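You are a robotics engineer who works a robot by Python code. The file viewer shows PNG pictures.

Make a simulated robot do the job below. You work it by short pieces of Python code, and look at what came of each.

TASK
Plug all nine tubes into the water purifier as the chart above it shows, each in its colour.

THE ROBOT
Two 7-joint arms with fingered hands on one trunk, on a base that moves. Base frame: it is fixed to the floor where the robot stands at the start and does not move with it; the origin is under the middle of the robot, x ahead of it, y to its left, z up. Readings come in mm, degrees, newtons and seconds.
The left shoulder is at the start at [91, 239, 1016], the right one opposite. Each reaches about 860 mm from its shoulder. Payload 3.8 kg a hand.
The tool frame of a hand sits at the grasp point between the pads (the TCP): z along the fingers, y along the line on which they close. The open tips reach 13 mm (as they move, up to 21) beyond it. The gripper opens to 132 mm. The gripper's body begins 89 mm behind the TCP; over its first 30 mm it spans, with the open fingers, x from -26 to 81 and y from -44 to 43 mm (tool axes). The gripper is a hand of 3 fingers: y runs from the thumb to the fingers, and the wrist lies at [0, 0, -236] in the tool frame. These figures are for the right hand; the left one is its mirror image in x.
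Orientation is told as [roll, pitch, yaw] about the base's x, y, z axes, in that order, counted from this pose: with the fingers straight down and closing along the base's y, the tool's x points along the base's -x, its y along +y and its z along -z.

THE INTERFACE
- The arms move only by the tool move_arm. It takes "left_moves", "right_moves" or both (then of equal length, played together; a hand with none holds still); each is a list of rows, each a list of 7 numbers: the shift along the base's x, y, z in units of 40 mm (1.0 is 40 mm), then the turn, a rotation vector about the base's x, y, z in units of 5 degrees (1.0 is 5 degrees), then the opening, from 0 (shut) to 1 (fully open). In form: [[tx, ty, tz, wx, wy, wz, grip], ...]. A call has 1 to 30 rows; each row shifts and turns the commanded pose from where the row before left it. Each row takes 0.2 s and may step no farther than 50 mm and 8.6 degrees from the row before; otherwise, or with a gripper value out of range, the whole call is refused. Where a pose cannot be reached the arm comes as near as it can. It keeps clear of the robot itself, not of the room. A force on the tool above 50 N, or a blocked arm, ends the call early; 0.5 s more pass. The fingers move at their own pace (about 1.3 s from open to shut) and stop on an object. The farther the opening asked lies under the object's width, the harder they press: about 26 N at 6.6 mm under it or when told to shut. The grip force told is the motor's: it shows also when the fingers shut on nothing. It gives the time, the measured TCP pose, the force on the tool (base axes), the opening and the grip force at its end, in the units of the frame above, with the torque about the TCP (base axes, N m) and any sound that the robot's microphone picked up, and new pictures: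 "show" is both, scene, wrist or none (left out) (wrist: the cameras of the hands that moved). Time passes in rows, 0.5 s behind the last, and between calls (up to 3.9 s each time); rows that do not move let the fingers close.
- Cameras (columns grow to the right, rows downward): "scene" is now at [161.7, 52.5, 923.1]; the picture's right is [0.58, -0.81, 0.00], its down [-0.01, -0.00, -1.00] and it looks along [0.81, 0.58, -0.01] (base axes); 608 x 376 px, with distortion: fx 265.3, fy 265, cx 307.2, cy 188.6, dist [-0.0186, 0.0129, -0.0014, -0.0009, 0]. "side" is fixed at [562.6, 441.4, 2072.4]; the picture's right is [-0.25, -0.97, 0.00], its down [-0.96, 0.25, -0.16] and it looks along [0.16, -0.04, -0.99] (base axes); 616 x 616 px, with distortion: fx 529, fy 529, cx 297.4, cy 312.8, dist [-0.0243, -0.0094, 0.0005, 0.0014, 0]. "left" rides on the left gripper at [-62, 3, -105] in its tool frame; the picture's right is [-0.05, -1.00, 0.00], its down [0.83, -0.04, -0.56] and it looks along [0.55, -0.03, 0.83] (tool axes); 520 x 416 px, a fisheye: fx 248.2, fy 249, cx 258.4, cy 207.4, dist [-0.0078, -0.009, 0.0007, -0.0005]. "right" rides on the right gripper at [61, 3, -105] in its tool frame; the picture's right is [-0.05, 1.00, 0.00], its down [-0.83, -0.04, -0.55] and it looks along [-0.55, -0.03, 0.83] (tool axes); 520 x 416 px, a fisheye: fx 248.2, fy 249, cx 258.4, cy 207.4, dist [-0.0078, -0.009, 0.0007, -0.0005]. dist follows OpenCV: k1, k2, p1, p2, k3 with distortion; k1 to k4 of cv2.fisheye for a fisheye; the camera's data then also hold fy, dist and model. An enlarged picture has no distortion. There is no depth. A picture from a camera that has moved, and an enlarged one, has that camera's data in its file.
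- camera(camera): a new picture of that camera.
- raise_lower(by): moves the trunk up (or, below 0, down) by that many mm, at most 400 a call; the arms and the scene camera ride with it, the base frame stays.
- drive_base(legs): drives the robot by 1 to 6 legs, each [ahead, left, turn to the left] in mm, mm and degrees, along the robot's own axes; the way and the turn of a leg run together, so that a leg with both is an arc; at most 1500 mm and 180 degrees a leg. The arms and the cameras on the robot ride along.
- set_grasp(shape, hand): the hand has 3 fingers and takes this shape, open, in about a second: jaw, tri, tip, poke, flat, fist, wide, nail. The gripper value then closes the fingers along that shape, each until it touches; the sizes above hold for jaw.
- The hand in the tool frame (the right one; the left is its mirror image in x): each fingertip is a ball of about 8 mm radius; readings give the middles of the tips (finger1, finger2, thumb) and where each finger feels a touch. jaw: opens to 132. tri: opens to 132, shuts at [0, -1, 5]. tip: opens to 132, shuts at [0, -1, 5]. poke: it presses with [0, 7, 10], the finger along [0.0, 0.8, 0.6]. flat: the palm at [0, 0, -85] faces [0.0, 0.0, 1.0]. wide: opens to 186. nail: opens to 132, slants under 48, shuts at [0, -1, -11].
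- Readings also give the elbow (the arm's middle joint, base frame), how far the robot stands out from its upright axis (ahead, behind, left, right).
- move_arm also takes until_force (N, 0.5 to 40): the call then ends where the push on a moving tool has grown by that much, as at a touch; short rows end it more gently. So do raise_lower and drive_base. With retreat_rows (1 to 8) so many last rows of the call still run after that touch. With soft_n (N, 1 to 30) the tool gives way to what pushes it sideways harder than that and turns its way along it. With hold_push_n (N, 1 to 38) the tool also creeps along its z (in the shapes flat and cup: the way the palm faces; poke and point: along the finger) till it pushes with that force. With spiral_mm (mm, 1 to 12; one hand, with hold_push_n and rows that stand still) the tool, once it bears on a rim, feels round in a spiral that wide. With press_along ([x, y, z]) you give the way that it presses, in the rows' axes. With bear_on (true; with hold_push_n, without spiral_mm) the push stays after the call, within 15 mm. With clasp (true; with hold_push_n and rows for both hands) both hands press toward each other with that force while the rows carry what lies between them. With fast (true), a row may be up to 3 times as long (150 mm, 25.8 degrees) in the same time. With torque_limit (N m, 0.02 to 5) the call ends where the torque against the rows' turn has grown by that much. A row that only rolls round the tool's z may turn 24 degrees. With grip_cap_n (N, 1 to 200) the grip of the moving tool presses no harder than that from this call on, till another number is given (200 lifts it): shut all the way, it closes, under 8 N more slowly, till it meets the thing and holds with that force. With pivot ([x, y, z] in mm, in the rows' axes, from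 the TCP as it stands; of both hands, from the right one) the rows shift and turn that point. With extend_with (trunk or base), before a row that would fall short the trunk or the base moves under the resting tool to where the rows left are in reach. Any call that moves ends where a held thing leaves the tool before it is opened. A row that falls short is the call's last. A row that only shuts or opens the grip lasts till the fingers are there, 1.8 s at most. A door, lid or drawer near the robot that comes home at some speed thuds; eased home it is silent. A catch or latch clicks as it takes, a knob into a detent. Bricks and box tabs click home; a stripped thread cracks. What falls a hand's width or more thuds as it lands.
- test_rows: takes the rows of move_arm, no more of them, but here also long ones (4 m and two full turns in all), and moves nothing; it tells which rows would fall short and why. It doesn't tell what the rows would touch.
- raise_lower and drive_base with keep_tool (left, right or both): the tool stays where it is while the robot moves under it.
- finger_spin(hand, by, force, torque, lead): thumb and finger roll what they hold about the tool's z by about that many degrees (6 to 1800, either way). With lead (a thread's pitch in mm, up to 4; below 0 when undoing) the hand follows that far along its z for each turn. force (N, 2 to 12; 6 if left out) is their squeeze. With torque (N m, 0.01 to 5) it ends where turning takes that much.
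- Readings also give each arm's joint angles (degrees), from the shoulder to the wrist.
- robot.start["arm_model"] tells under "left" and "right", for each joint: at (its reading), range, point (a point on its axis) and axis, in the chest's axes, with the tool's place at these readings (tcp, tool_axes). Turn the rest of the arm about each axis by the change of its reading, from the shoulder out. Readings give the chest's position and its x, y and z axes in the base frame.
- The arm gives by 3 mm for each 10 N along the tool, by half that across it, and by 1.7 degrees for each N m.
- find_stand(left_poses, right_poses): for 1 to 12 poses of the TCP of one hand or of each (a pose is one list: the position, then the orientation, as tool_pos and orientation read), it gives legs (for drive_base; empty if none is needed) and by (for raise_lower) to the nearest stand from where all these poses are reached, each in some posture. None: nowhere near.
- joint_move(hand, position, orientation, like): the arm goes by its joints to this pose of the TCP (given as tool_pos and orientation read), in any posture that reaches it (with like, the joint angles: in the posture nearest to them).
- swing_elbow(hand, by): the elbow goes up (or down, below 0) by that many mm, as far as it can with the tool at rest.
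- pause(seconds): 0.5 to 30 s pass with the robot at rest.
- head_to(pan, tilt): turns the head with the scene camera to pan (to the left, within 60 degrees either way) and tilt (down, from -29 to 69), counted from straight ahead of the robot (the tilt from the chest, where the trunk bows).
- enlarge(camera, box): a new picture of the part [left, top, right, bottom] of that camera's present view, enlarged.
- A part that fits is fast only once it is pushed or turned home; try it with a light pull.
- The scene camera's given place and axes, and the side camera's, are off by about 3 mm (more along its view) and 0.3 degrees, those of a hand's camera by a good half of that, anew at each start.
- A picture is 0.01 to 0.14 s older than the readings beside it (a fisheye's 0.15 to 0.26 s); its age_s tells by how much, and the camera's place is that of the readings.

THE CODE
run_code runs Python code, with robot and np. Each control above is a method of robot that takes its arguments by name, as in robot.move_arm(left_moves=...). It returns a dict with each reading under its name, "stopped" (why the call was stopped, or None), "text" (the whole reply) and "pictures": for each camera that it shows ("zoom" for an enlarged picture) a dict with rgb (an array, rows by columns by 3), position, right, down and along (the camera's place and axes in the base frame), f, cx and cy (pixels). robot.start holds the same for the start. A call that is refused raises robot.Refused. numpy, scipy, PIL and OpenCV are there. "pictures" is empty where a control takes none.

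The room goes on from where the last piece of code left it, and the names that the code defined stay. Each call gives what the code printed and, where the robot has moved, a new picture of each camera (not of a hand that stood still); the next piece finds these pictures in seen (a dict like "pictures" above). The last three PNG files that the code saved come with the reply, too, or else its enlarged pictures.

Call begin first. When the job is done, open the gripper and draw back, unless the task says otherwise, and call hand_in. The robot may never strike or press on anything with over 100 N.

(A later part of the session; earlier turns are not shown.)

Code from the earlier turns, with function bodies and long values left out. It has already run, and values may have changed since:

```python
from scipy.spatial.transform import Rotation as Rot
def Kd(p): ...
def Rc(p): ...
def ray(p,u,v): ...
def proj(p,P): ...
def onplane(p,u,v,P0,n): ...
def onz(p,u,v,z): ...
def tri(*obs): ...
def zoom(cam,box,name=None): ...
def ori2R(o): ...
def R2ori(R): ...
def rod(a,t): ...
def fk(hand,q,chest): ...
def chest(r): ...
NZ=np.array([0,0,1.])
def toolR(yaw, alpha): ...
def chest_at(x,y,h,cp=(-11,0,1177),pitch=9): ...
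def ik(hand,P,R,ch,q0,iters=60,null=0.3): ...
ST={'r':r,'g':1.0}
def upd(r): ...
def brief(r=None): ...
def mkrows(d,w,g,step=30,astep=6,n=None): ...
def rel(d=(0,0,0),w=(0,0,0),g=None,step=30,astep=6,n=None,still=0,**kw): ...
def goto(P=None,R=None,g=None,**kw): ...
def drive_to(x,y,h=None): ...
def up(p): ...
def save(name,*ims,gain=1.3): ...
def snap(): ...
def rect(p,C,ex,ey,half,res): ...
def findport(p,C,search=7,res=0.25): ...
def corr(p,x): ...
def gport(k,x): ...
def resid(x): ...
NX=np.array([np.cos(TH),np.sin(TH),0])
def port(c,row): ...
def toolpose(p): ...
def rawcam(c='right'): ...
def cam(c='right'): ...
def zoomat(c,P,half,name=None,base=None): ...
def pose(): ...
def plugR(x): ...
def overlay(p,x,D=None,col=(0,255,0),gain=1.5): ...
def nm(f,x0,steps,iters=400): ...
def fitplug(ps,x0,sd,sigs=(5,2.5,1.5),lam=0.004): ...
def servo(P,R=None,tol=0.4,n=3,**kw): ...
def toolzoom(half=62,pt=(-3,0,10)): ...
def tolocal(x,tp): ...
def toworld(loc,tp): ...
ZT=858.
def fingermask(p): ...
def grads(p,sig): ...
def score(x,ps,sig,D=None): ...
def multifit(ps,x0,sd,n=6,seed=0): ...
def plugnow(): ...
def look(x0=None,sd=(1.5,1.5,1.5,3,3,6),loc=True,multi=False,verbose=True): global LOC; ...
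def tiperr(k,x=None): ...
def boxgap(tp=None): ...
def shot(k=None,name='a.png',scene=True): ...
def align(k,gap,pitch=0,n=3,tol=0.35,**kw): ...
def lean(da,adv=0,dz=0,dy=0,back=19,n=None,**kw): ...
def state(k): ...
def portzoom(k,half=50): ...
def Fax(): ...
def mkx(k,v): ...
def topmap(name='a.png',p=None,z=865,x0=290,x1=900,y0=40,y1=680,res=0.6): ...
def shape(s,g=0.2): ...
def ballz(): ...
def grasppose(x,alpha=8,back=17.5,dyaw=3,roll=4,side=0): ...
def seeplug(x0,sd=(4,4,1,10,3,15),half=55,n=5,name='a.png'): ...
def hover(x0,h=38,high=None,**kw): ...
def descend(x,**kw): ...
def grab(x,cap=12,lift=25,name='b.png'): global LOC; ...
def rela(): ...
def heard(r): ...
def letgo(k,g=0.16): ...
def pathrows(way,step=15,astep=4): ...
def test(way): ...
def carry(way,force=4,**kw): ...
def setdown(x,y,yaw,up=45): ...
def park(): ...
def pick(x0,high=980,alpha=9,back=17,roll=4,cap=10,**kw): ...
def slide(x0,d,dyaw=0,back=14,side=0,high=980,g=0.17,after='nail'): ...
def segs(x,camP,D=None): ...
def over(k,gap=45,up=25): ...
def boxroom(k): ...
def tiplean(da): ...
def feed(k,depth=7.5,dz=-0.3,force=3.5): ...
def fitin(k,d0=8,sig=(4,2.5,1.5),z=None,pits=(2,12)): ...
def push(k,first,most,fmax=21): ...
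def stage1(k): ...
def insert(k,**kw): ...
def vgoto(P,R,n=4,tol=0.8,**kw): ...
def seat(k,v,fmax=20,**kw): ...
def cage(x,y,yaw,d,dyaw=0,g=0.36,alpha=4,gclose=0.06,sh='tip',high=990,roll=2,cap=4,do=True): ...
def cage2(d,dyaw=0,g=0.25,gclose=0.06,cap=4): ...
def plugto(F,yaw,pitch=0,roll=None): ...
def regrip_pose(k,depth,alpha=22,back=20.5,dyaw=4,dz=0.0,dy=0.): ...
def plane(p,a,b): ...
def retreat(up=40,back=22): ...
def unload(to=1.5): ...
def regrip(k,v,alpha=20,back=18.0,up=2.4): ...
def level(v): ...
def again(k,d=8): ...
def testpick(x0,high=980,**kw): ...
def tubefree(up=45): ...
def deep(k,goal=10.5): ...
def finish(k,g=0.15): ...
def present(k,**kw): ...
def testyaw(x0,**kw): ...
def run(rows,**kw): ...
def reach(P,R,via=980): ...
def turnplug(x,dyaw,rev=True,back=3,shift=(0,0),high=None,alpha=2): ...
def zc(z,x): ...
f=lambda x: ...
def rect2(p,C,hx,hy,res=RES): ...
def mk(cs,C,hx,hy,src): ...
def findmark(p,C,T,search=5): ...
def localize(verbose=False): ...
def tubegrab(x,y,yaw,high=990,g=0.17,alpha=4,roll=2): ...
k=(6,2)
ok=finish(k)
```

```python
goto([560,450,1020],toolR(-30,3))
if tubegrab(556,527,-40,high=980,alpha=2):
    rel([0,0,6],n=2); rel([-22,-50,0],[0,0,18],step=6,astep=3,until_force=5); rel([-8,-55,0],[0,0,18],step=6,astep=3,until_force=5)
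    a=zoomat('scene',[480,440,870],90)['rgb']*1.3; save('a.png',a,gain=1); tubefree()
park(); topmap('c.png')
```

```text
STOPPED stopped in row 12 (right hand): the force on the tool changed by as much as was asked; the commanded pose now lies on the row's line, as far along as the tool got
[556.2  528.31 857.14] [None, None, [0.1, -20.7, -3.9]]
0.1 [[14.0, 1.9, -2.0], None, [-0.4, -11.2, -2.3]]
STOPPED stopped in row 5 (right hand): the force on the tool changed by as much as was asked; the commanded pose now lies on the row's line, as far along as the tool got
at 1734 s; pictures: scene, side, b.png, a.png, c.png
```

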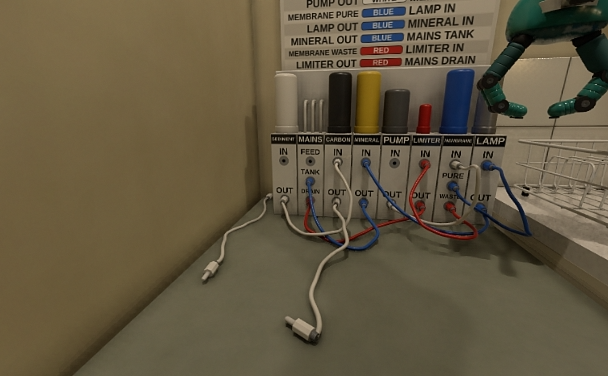

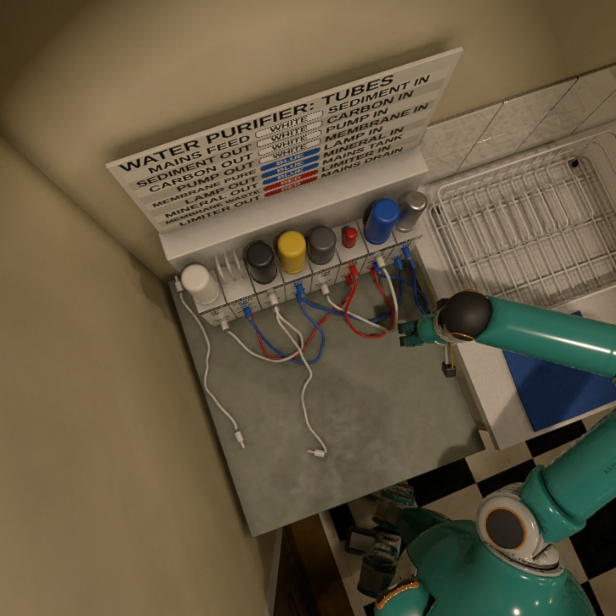

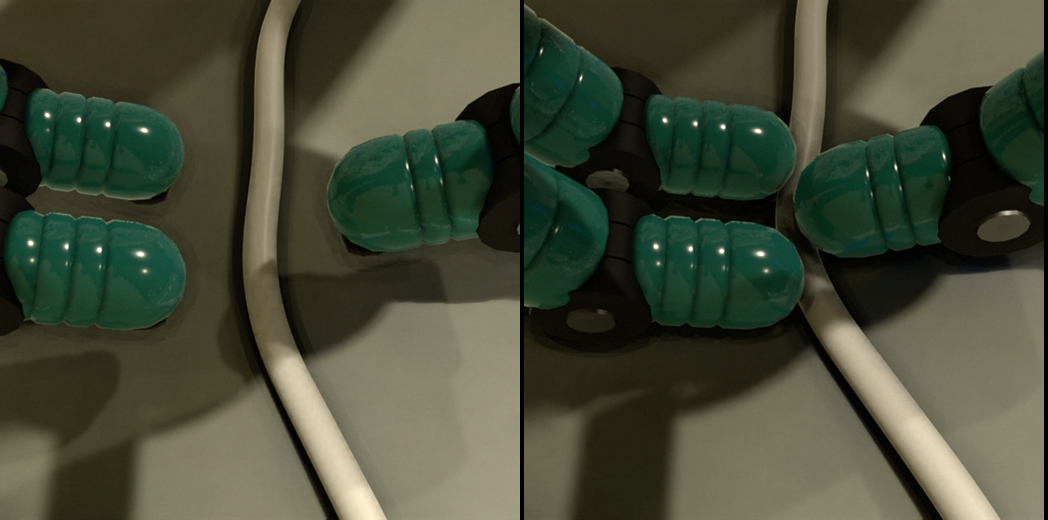

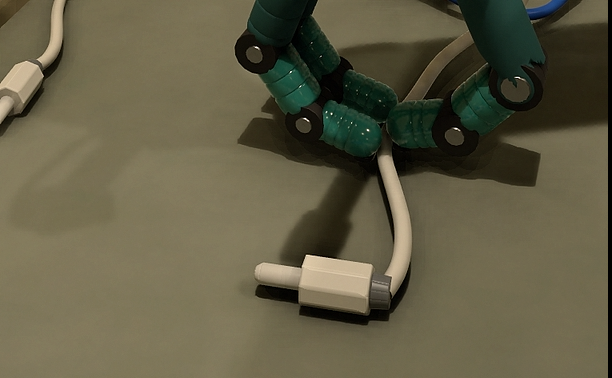

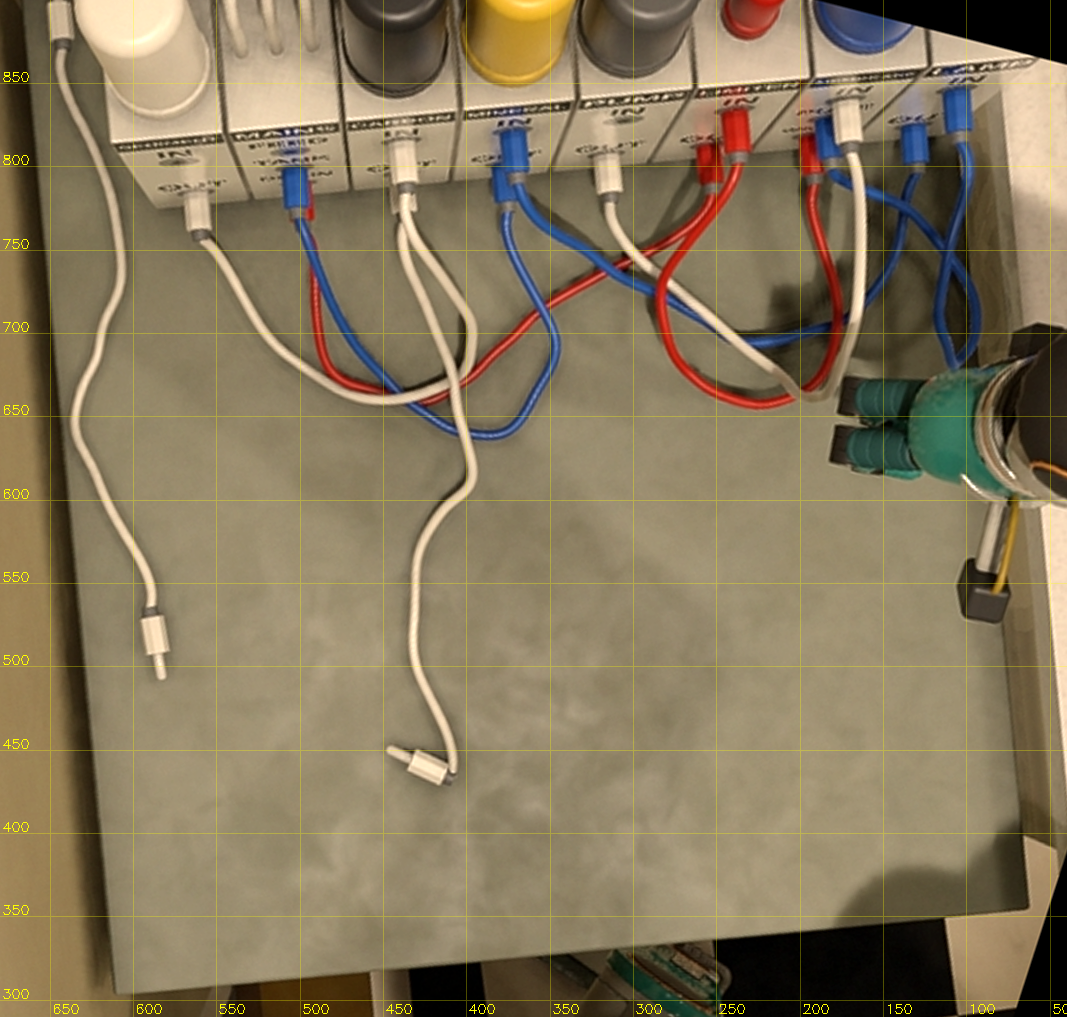

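```python
def turnplug(x,dyaw,rev=True,back=3,shift=(0,0),high=None,alpha=2,sh='nail',gc=0.115):
    x=np.array(x,float); yaw=x[3]+(180 if rev else 0); yaw=(yaw+150)%360-150
    ax=np.array([np.cos(np.radians(x[3])),np.sin(np.radians(x[3])),0]); C=x[:3]-ax*back; piv=x[:3]-ax*29
    R=toolR(yaw,alpha)
    if high: goto([C[0],C[1],high],R)
    shape(sh,0.19); P=np.array([C[0],C[1],ZT+(9 if sh=='nail' else 10.5)+14*abs(np.sin(np.radians(alpha)))])-R[:,2]*ballz()
    goto(P+NZ*35,R,step=15,until_force=4); e,ea=servo(P+NZ*16,R,n=2,tol=0.8); z=toolzoom(80)
    if np.linalg.norm(e)>4 or ea>3: print('not there',e,ea); return None
    r=rel([0,0,-22],n=14,until_force=2.5); print(pose()[0]-P,r.get('right_touch'))
    rel([0,0,1.2],g=gc,grip_cap_n=4,n=1,still=1)
    p,_=pose(); rows=[]; n=int(abs(dyaw)/3)+2; q=p.copy()
    for i in range(1,n+1):
        Rz=Rot.from_euler('z',dyaw*i/n,degrees=True).as_matrix(); qi=piv+Rz@(p-piv)+np.r_[shift,0]*i/n; rows+=mkrows(qi-q,[0,0,dyaw/n],ST['g'],n=1); q=qi
    r=run(rows,until_force=5); z2=toolzoom(80); save('b.png',z['rgb'][::-1,::-1],z2['rgb'][::-1,::-1],gain=1.5)
    rel(g=0.19,still=1); rel([0,0,45],step=15); shape('nail',0.19)
    y=x.copy(); y[:3]=piv+Rot.from_euler('z',dyaw,degrees=True).as_matrix()@(x[:3]-piv)+np.r_[shift,0]; y[3]+=dyaw; y[4:]=0; return y
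goto([540,420,1010],toolR(50,5)); rel(g=0.19)
x=hover([446,432,865,64,0,0],h=50,high=960,alpha=2,back=3,roll=0,dyaw=0)
if score(x,[ST['z']],1.5)>0.45:
    y=turnplug(x,95,rev=False,alpha=1,back=0,sh='tip',gc=0.1); print(y)
    y[3]-=8; x=seeplug(y,sd=(5,5,1,10,3,20),n=6); brief()
```

```text
seen [447.27 430.23 864.82  65.21  -0.26   6.81] [np.float64(0.67), np.float64(0.67), np.float64(0.67), np.float64(0.65), np.float64(0.52)]
STOPPED stopped in row 12 (right hand): the force on the tool changed by as much as was asked; the commanded pose now lies on the row's line, as far along as the tool got
[-1.69 -1.79  2.14] [[15.7, 19.3, 14.9], None, None]
[407.83 413.72 864.82 160.21   0.     0.  ]
seen [408.89 419.64 864.77 173.43   0.56  -4.03] [np.float64(0.65), np.float64(0.65), np.float64(0.35), np.float64(0.32), np.float64(0.3), np.float64(0.24)]
t 1761.8 pos [410.7, 414.9, 921.7] ori [0.0, -1.1, 160.1] F [0.14, -0.12, -0.06] w 25.9 gf 0.2 q [  67.   72.  -58.  135.   85.  -88. -113.] elb [ 612.  188. 1164.] stop None
at 1762 s; pictures: scene, right, side, b.png, a.png
```

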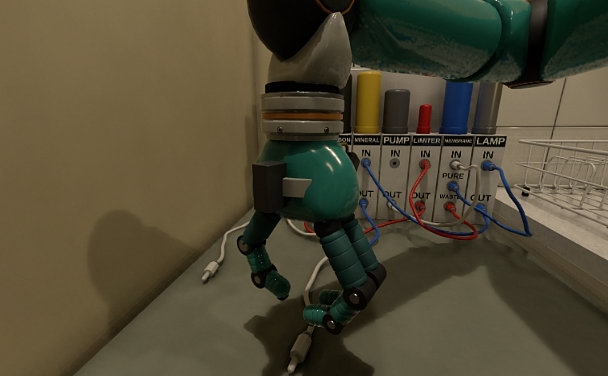

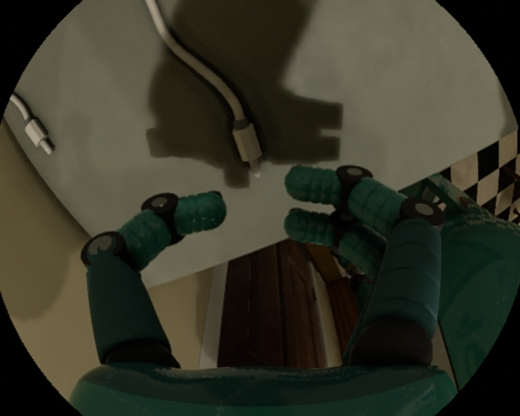

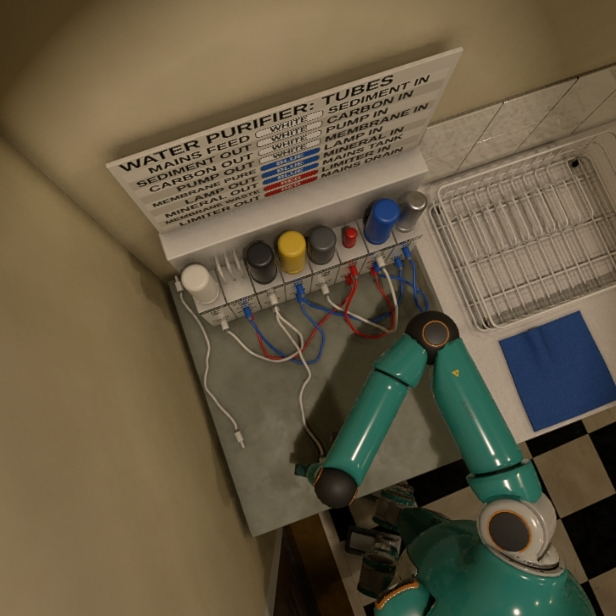

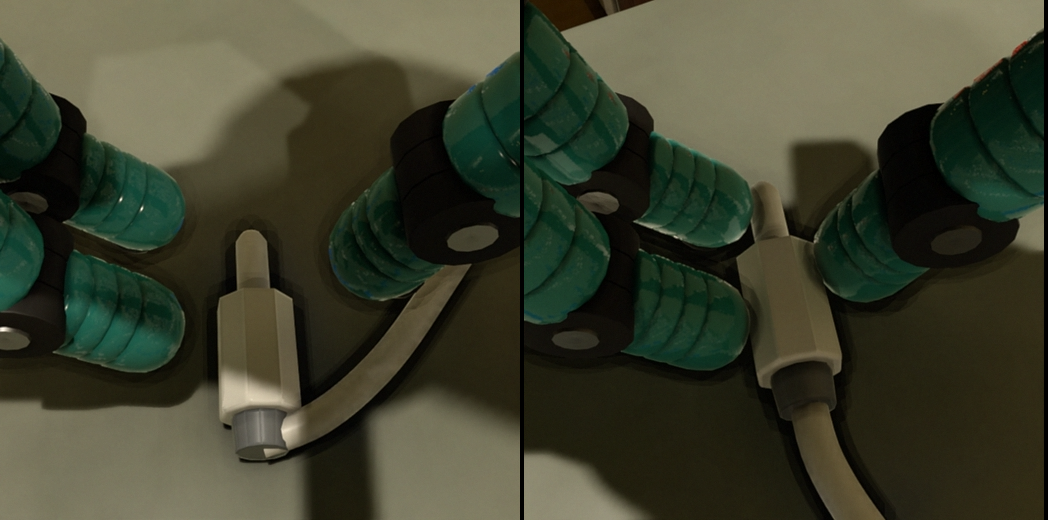

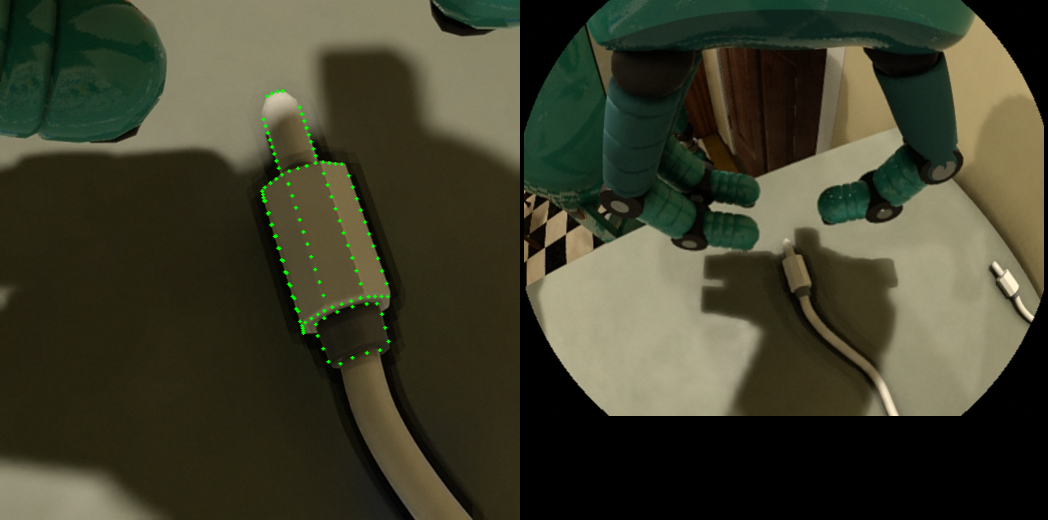

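```python
x0=x.copy(); x0[2]=865
xp=pick(x0,high=None,alpha=11,back=18,roll=4); brief()
```

```text
seen [411.08 418.43 865.26 173.77   0.38  -1.78] [np.float64(0.65), np.float64(0.65), np.float64(0.65), np.float64(0.65), np.float64(0.65)]
seen [411.21 418.38 865.84 173.77   0.17  -1.96] [np.float64(0.65), np.float64(0.64)]
STOPPED stopped in row 8 (right hand): the force on the tool changed by as much as was asked; the commanded pose now lies on the row's line, as far along as the tool got
down: off [-1.6   2.56  0.51] [None, None, [4.1, -23.8, -4.7]]
w 8.0 gf 9.7 [[11.4, 10.1, -10.8], [-11.8, 10.8, -11.0], [-0.1, -13.7, -11.9]] [[9.4, 5.8, -9.3], [-11.5, 5.2, -8.9], [-0.2, -7.9, -11.4]]
plug [408.48 422.02 866.64 170.42   0.16   4.34] score 0.54 loc [-18.25  -2.29  -4.67] rel alpha 10.4 rel yaw -6.7
w 6.8 [[7.6, 5.1, -10.7], [-9.6, 5.2, -9.4], [-1.0, -8.1, -9.9]] None
plug [411.14 421.05 890.46 169.46  -0.24   4.69] score 0.52 loc [-17.5   -2.48  -4.85] rel alpha 10.6 rel yaw -7.6
t 1771.1 pos [427.7, 416.6, 882.1] ori [4.5, -11.0, 176.2] F [-0.1, 0.3, 0.3] w 6.8 gf 6.7 q [  60.   72.  -58.  123.   91.  -82. -144.] elb [ 612.  169. 1143.] stop None
   > right_touch: [[7.6, 5.1, -10.7], [-9.6, 5.2, -9.4], [-1.0, -8.1, -9.9]]
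at 1771 s; pictures: scene, right, side, a.png, b.png
```

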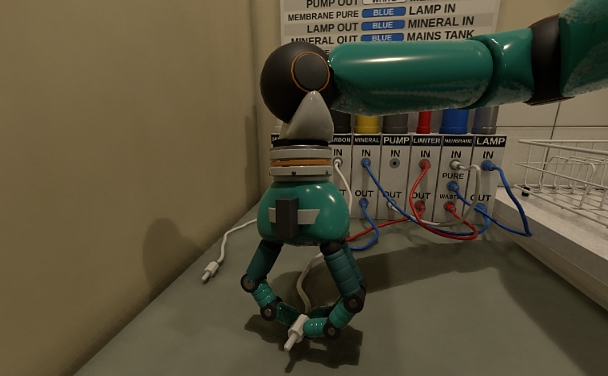

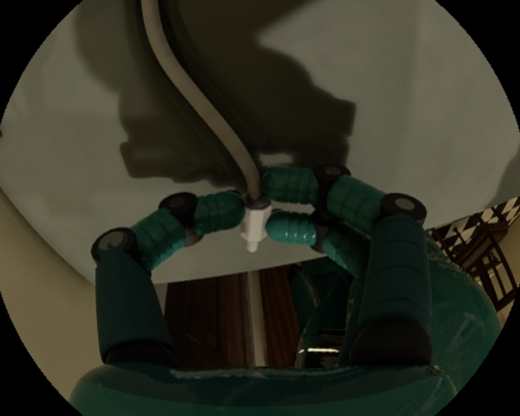

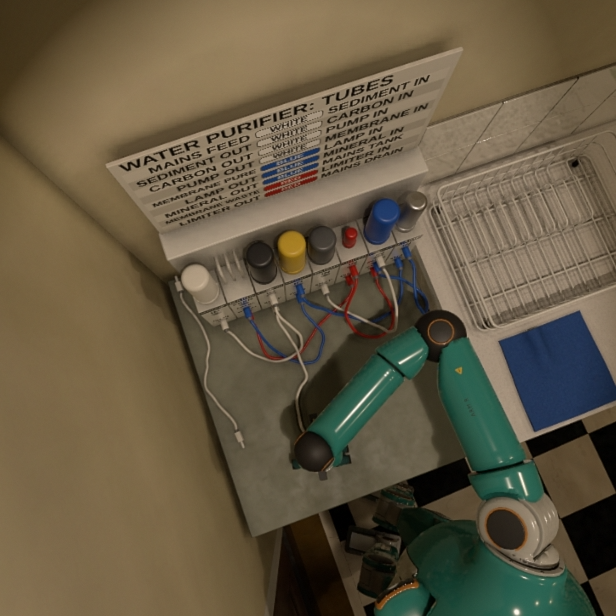

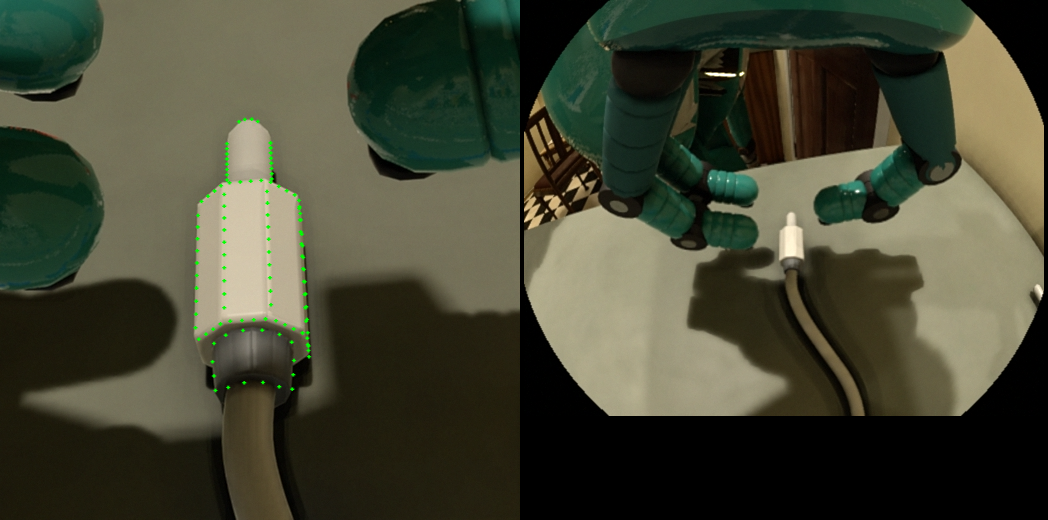

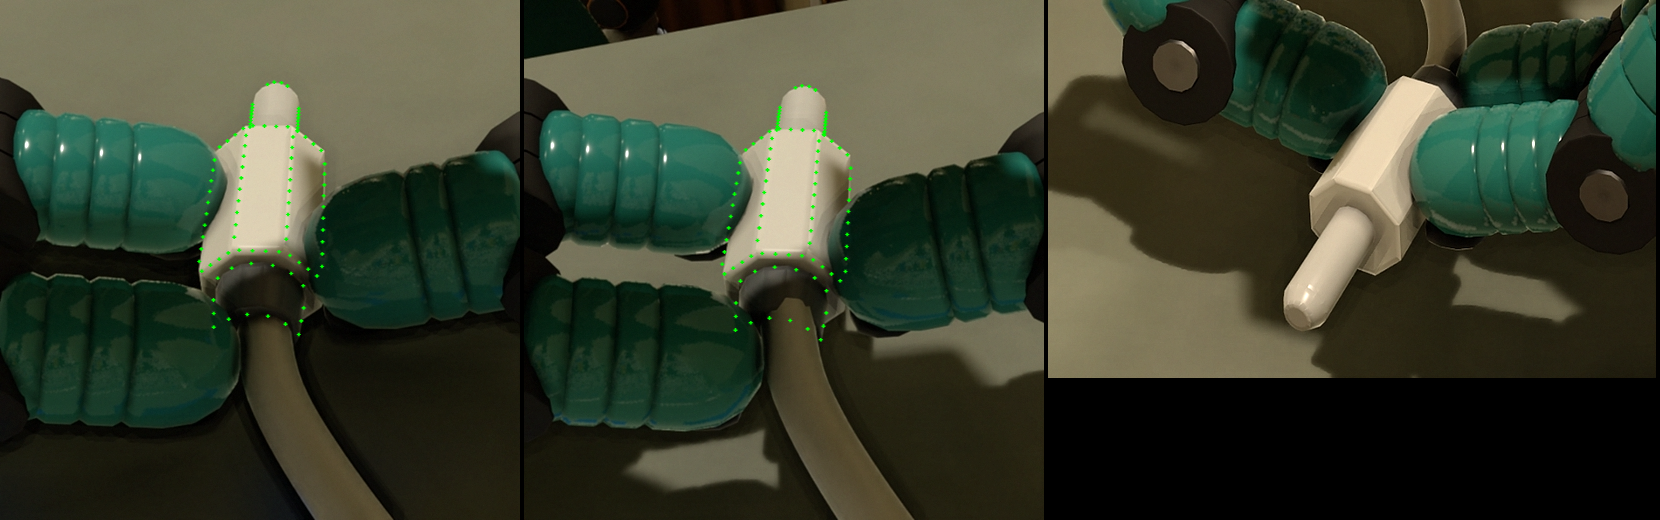

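```python
k=(4,2)
carry([[455,412,925,165],[525,372,970,140],[595,335,1012,95],[675,315,1030,40],[725,313,1022,12],over(k,gap=45,up=22)],step=12)
present(k,want=11); brief(); print(ST['nloc'])
```

```text
carried to [ 755.6   311.23 1010.07    5.64   -0.37   -1.42] w 6.5 q [ 45. 105. -40. 100.  94. -80. -29.] None
tip [-21.83  -0.11  -0.2 ] yaw,pitch [4.76 1.35] box 27.5 F [0.5, 0.0, 0.6]
tip [-3.25  0.74  1.05] yaw,pitch [5.44 1.68] box 9.0 F [-0.9, 1.0, -0.3]
tip [-2.9  -0.    0.67] yaw,pitch [5.41 1.99] box 9.1 F [-0.3, 1.0, -0.5]
rel 9.3 [-19.35  -3.39  -3.45] 6.4 score 0.58
t 1789.7 pos [763.4, 314.5, 980.6] ori [-1.7, -11.1, 15.6] F [-0.3, 1.0, -0.5] w 6.4 gf 6.9 q [ 47. 102. -44.  96.  92. -77. -33.] elb [ 592.   42. 1248.] stop None
   > right_touch: [[7.7, 5.1, -9.5], [-10.4, 4.3, -8.1], [-1.3, -7.2, -8.9]]
12
at 1790 s; pictures: scene, right, side, a.png
```

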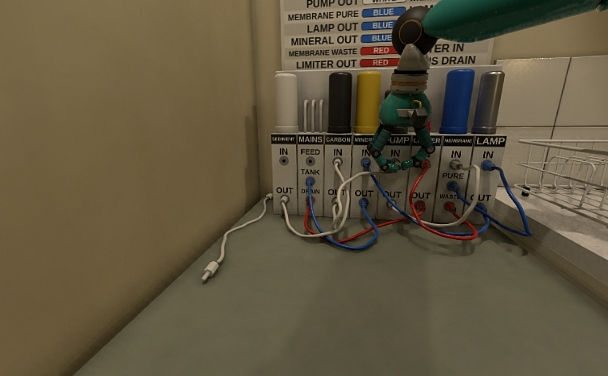

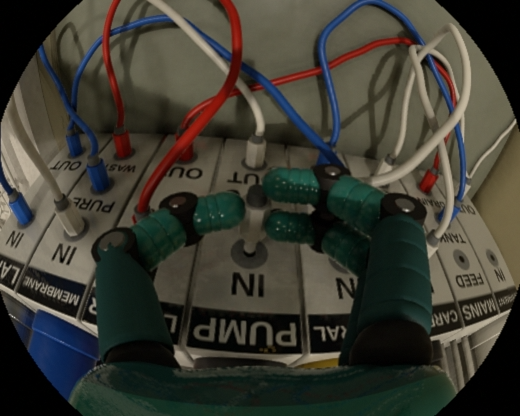

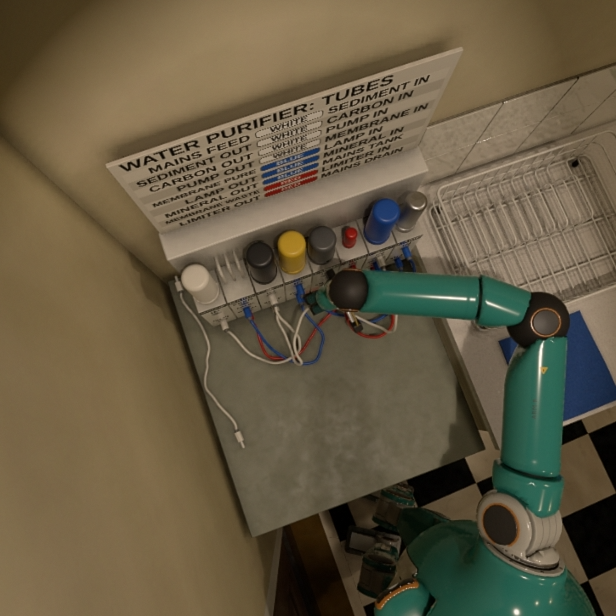

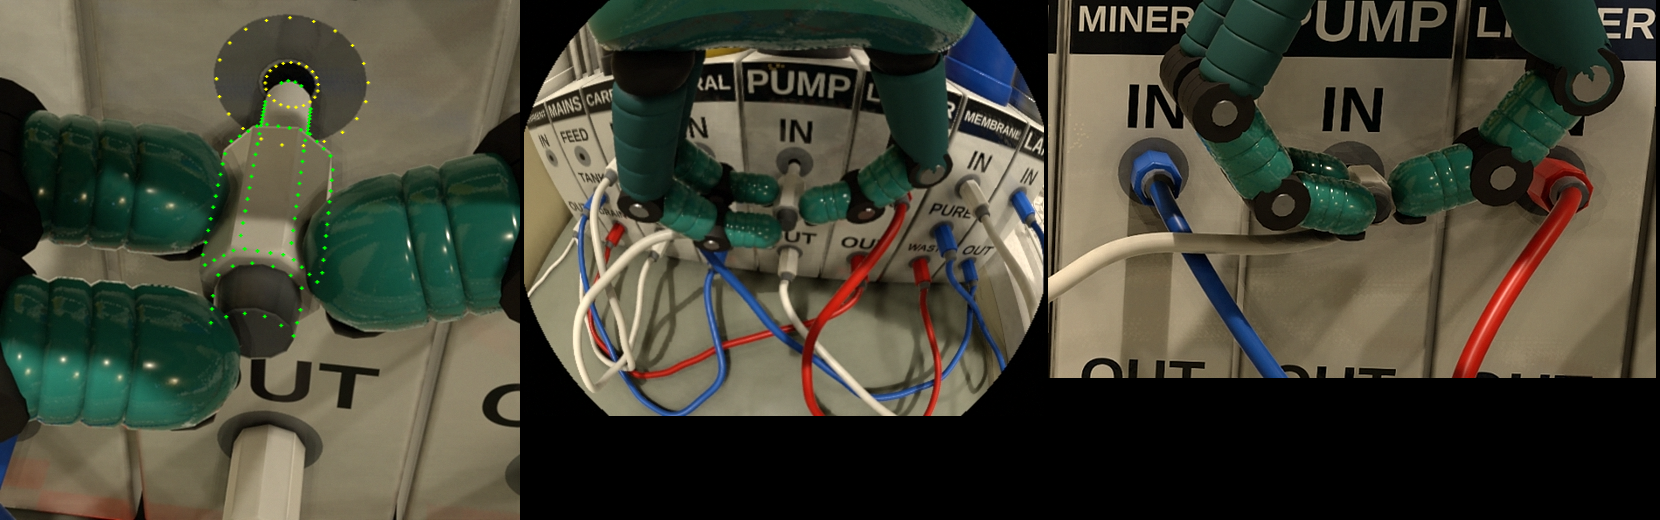

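```python
d=deep(k,goal=11.5); print(ST['nloc'])
```

```text
STOPPED stopped in row 12 (right hand): the force on the tool changed by as much as was asked; the commanded pose now lies on the row's line, as far along as the tool got
tip [ 5.27  0.39 -0.14] yaw,pitch [6.42 2.95] box 0.3 rel a 8.3 loc [-19.16  -3.12  -4.41] F [-2.37  0.43  0.6 ] w 5.9 gf 9.8 []
STOPPED stopped in row 6 (right hand): the force on the tool changed by as much as was asked; the commanded pose now lies on the row's line, as far along as the tool got
tip [ 6.09  0.34 -0.28] yaw,pitch [5.22 4.07] box -0.3 rel a 7.2 loc [-19.27  -3.51  -4.63] F [-6.29 -0.34  0.45] w 5.6 gf 10.2 []
[[7.5, 5.2, -9.0], [-9.3, 4.6, -7.3], [-2.1, -7.7, -8.4]]
12
at 1794 s; pictures: scene, right, side, a.png
```

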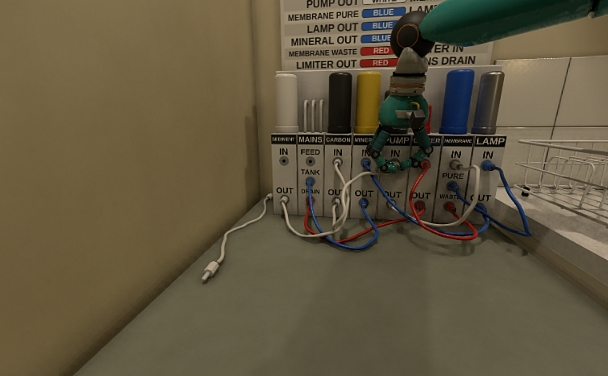

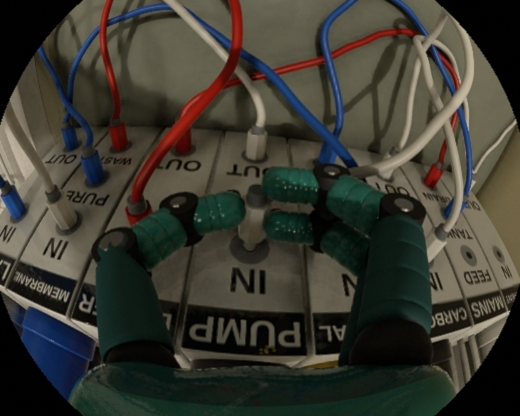

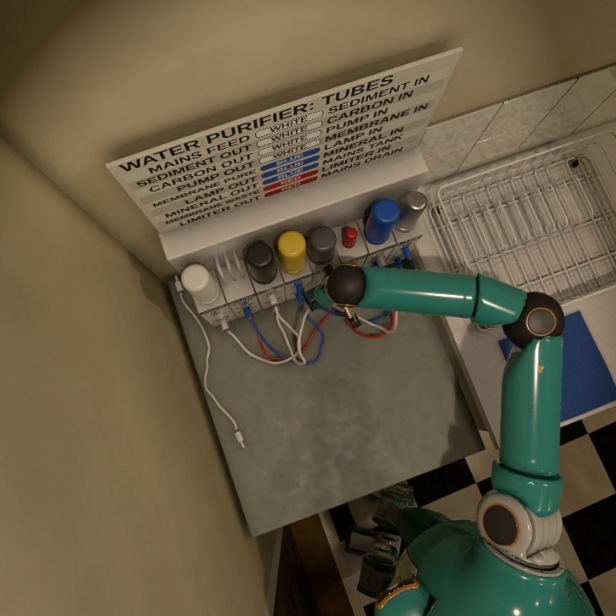

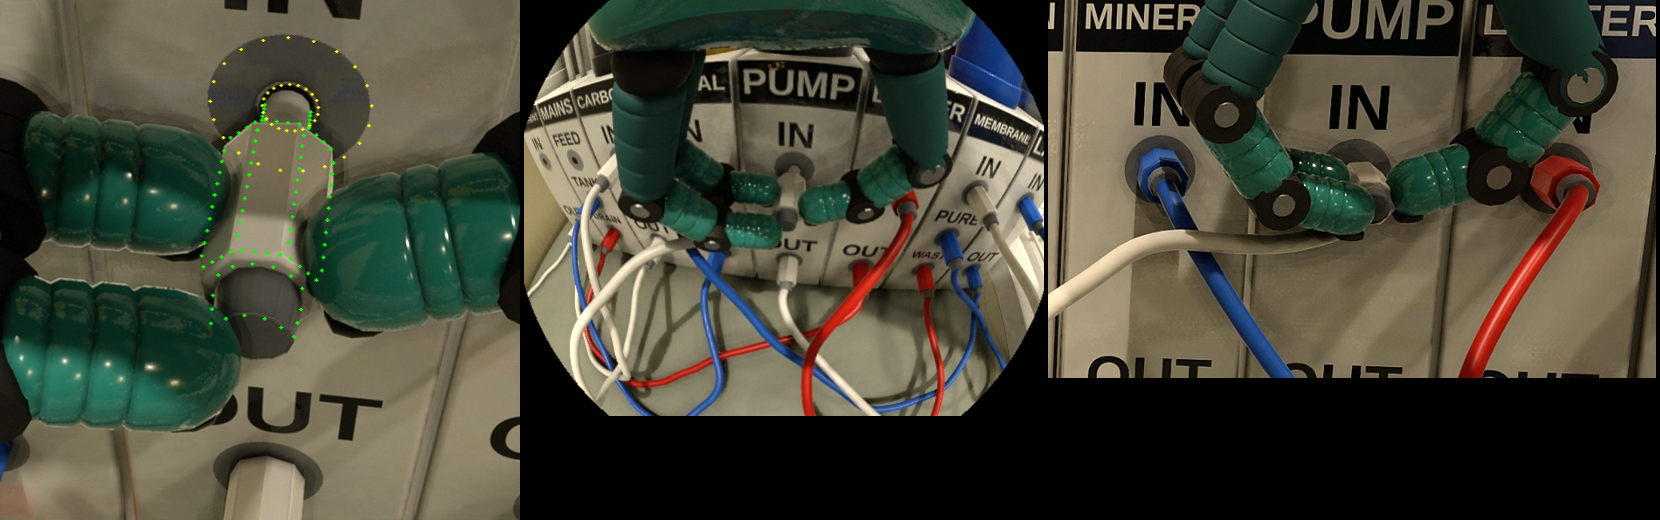

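```python
rel(-NX*1.5,n=2,still=2); print(Fax())
portzoom(k,60); v,s=fitin(k,6); print(v,s); shot(k); print(ST['r'].get('right_touch'))
```

```text
[-0.98 -0.19  0.81]
[ 5.33  5.56  4.22 -6.06  0.32 -0.01] 0.5677029076409796
[[7.0, 5.8, -9.3], [-10.5, 5.3, -7.9], [-1.8, -8.3, -9.5]]
at 1795 s; pictures: scene, side, a.png
```

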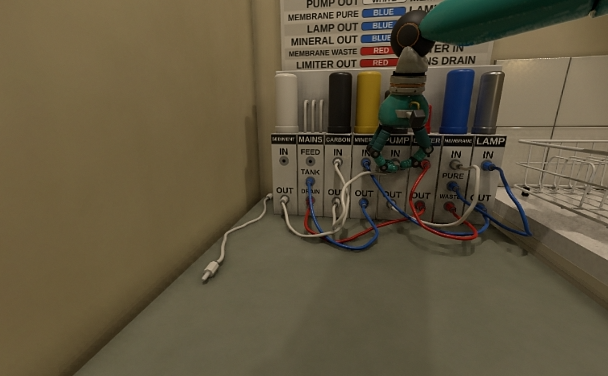

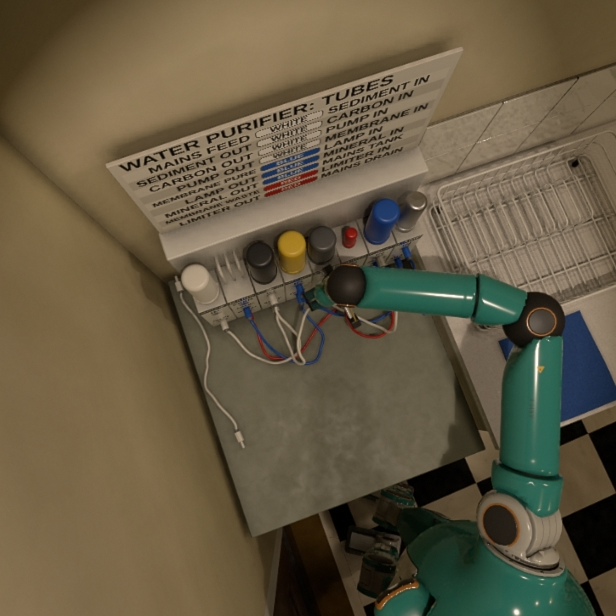

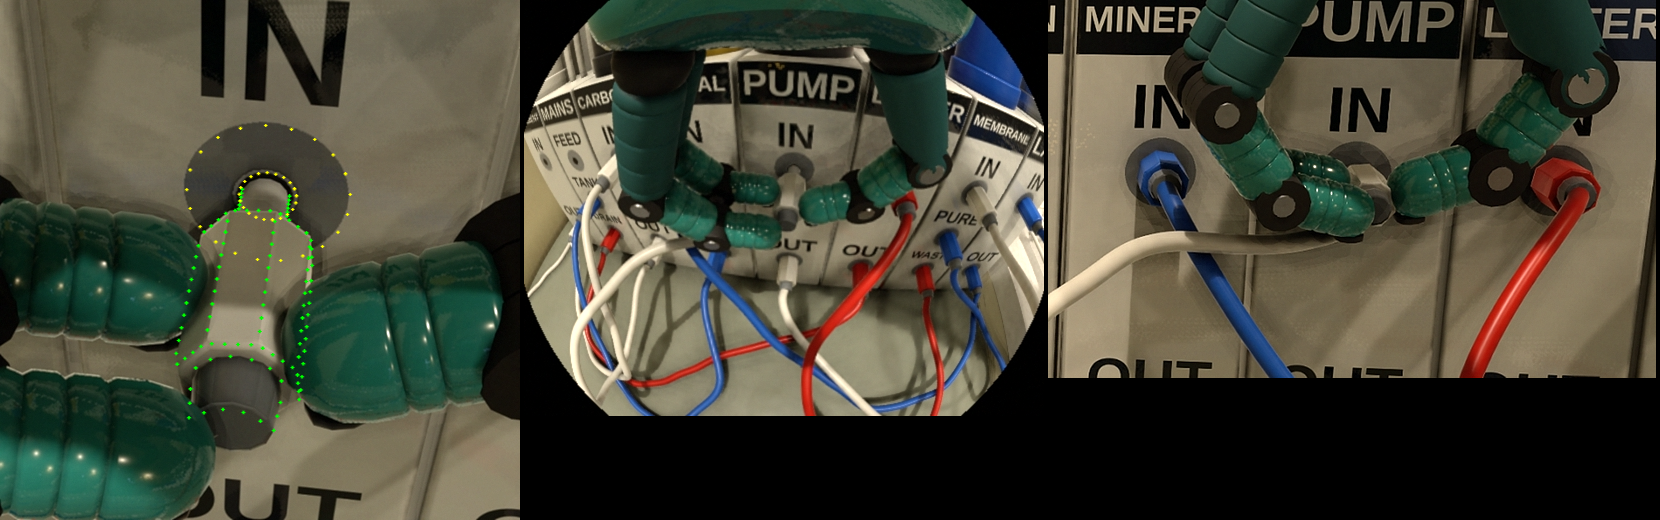

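```python
rel(NZ*2,n=2,still=1); print(Fax())
r=rel(NX*5,n=5,still=2,until_force=8); print(Fax())
portzoom(k,60); v,s=fitin(k,8); print(v,s); shot(k); print(ST['r'].get('right_touch'),ST['r']['right_gripper_width'],boxgap())
```

```text
[ 0.45  0.46 -0.7 ]
[-3.23  0.03  0.45]
[ 9.02  4.84  0.58 -5.67  0.23 -0.18] 0.5361451166408429
[[6.8, 4.5, -9.1], [-10.2, 5.2, -7.0], [-1.9, -7.8, -7.7]] 4.9 -3.5870031690685535
at 1798 s; pictures: scene, right, side, a.png
```

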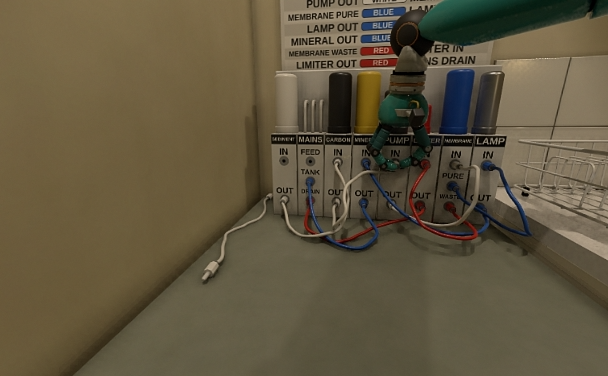

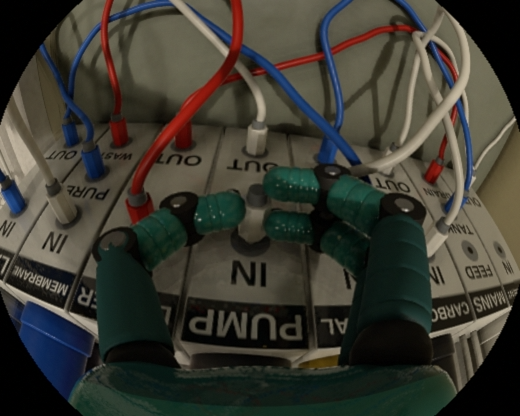

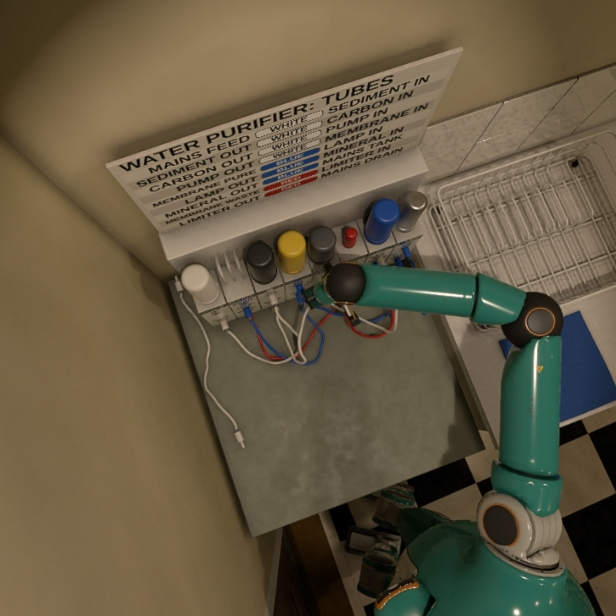

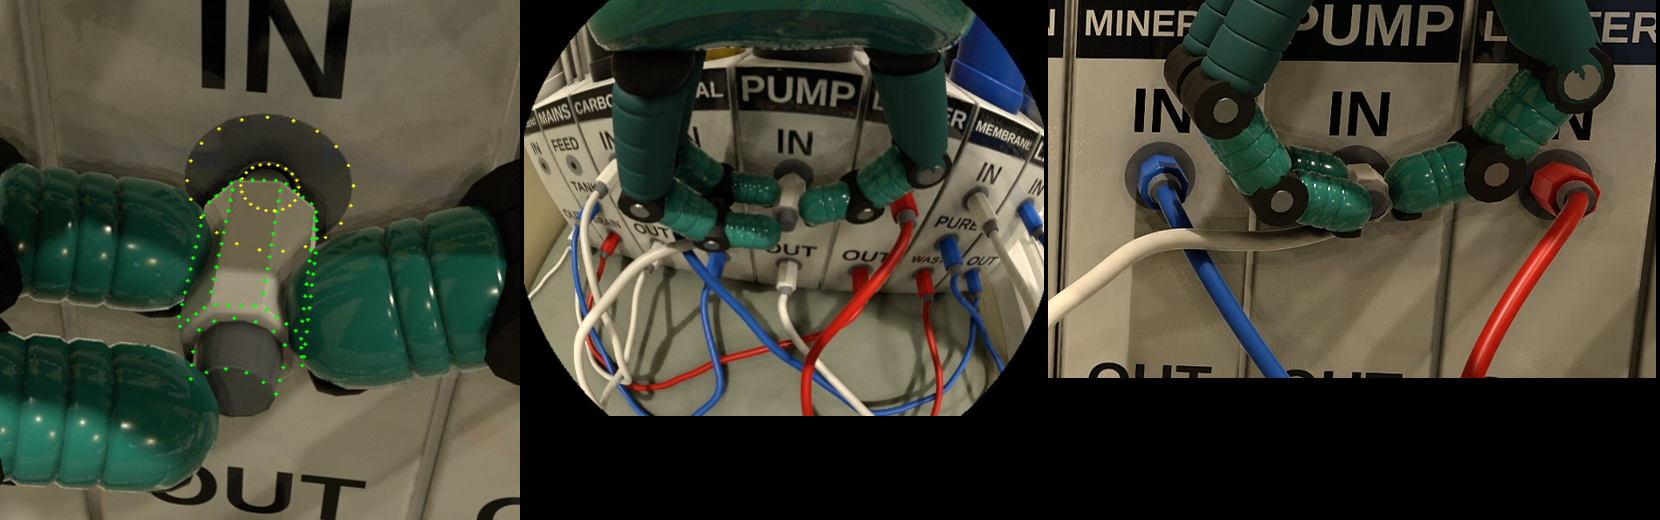

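```python
r=rel(NX*3.5,n=4,still=2,until_force=6); print(Fax())
rel(g=0.15,still=1); portzoom(k,60); v,s=fitin(k,11); print(v,s); shot(k)
```

```text
[-6.38 -1.33  0.18]
[11.03  2.16  4.16 -5.54  0.57  0.14] 0.6208177918052578
at 1801 s; pictures: scene, right, side, a.png
```

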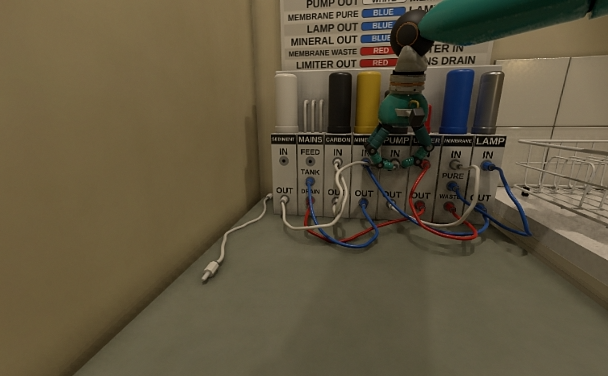

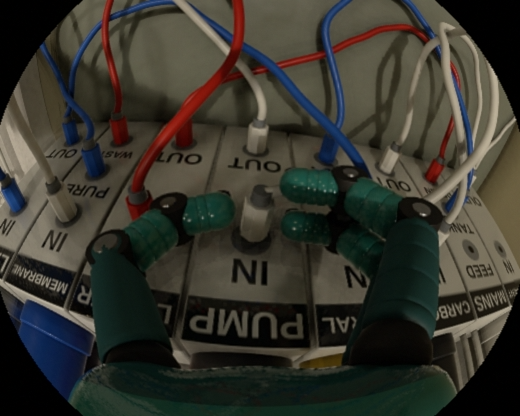

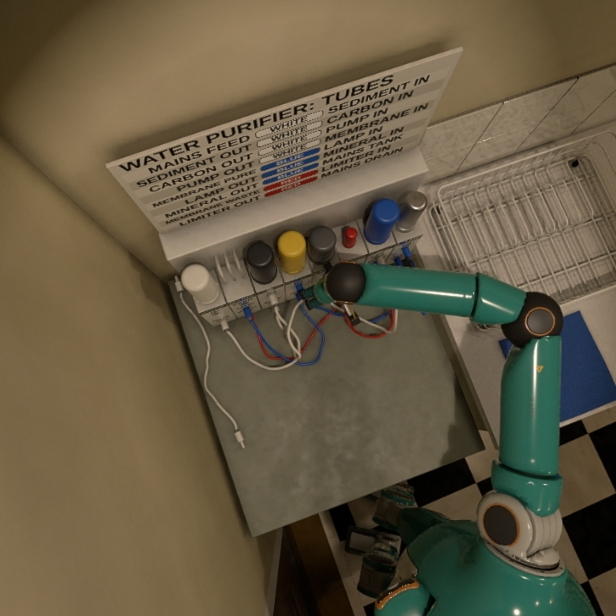

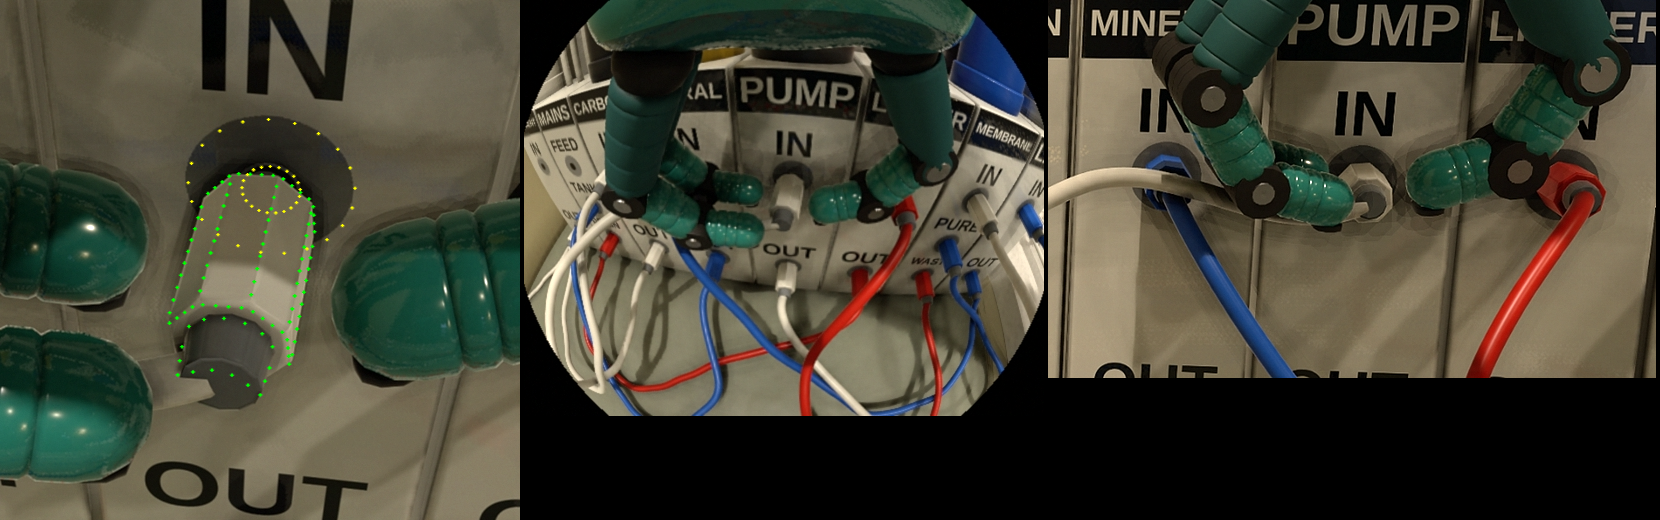

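```python
ok=seat(k,v); print(ok); brief()
```

```text
regrip err [-0.91 -0.35  0.09]
w 8.7 [[11.3, 5.2, -13.3], [-10.0, 4.7, -8.8], [0.2, -7.9, -12.4]]
gripped [10.79  4.62  2.01 -4.38  0.36 -0.03] 0.52
6.2 [-13.18  -1.42   1.72] []
7.7 [-13.96  -1.55   2.07] []
9.2 [-12.96  -1.56   1.48] []
10.7 [-15.93  -1.8    1.52] ['heard: snap']
pull [2.43 0.19 2.57] []
pull [4.53 0.89 2.78] []
final [15.04  3.48  1.72 -5.29  0.7  -0.01] 0.61
True
t 1815.0 pos [786.9, 316.5, 979.3] ori [0.0, -19.9, 10.0] F [-1.54, -2.14, 1.25] w 21.2 gf 0.0 q [ 44. 103. -44.  99.  84. -70. -24.] elb [ 588.   35. 1252.] stop None
at 1815 s; pictures: scene, right, side, b.png
```

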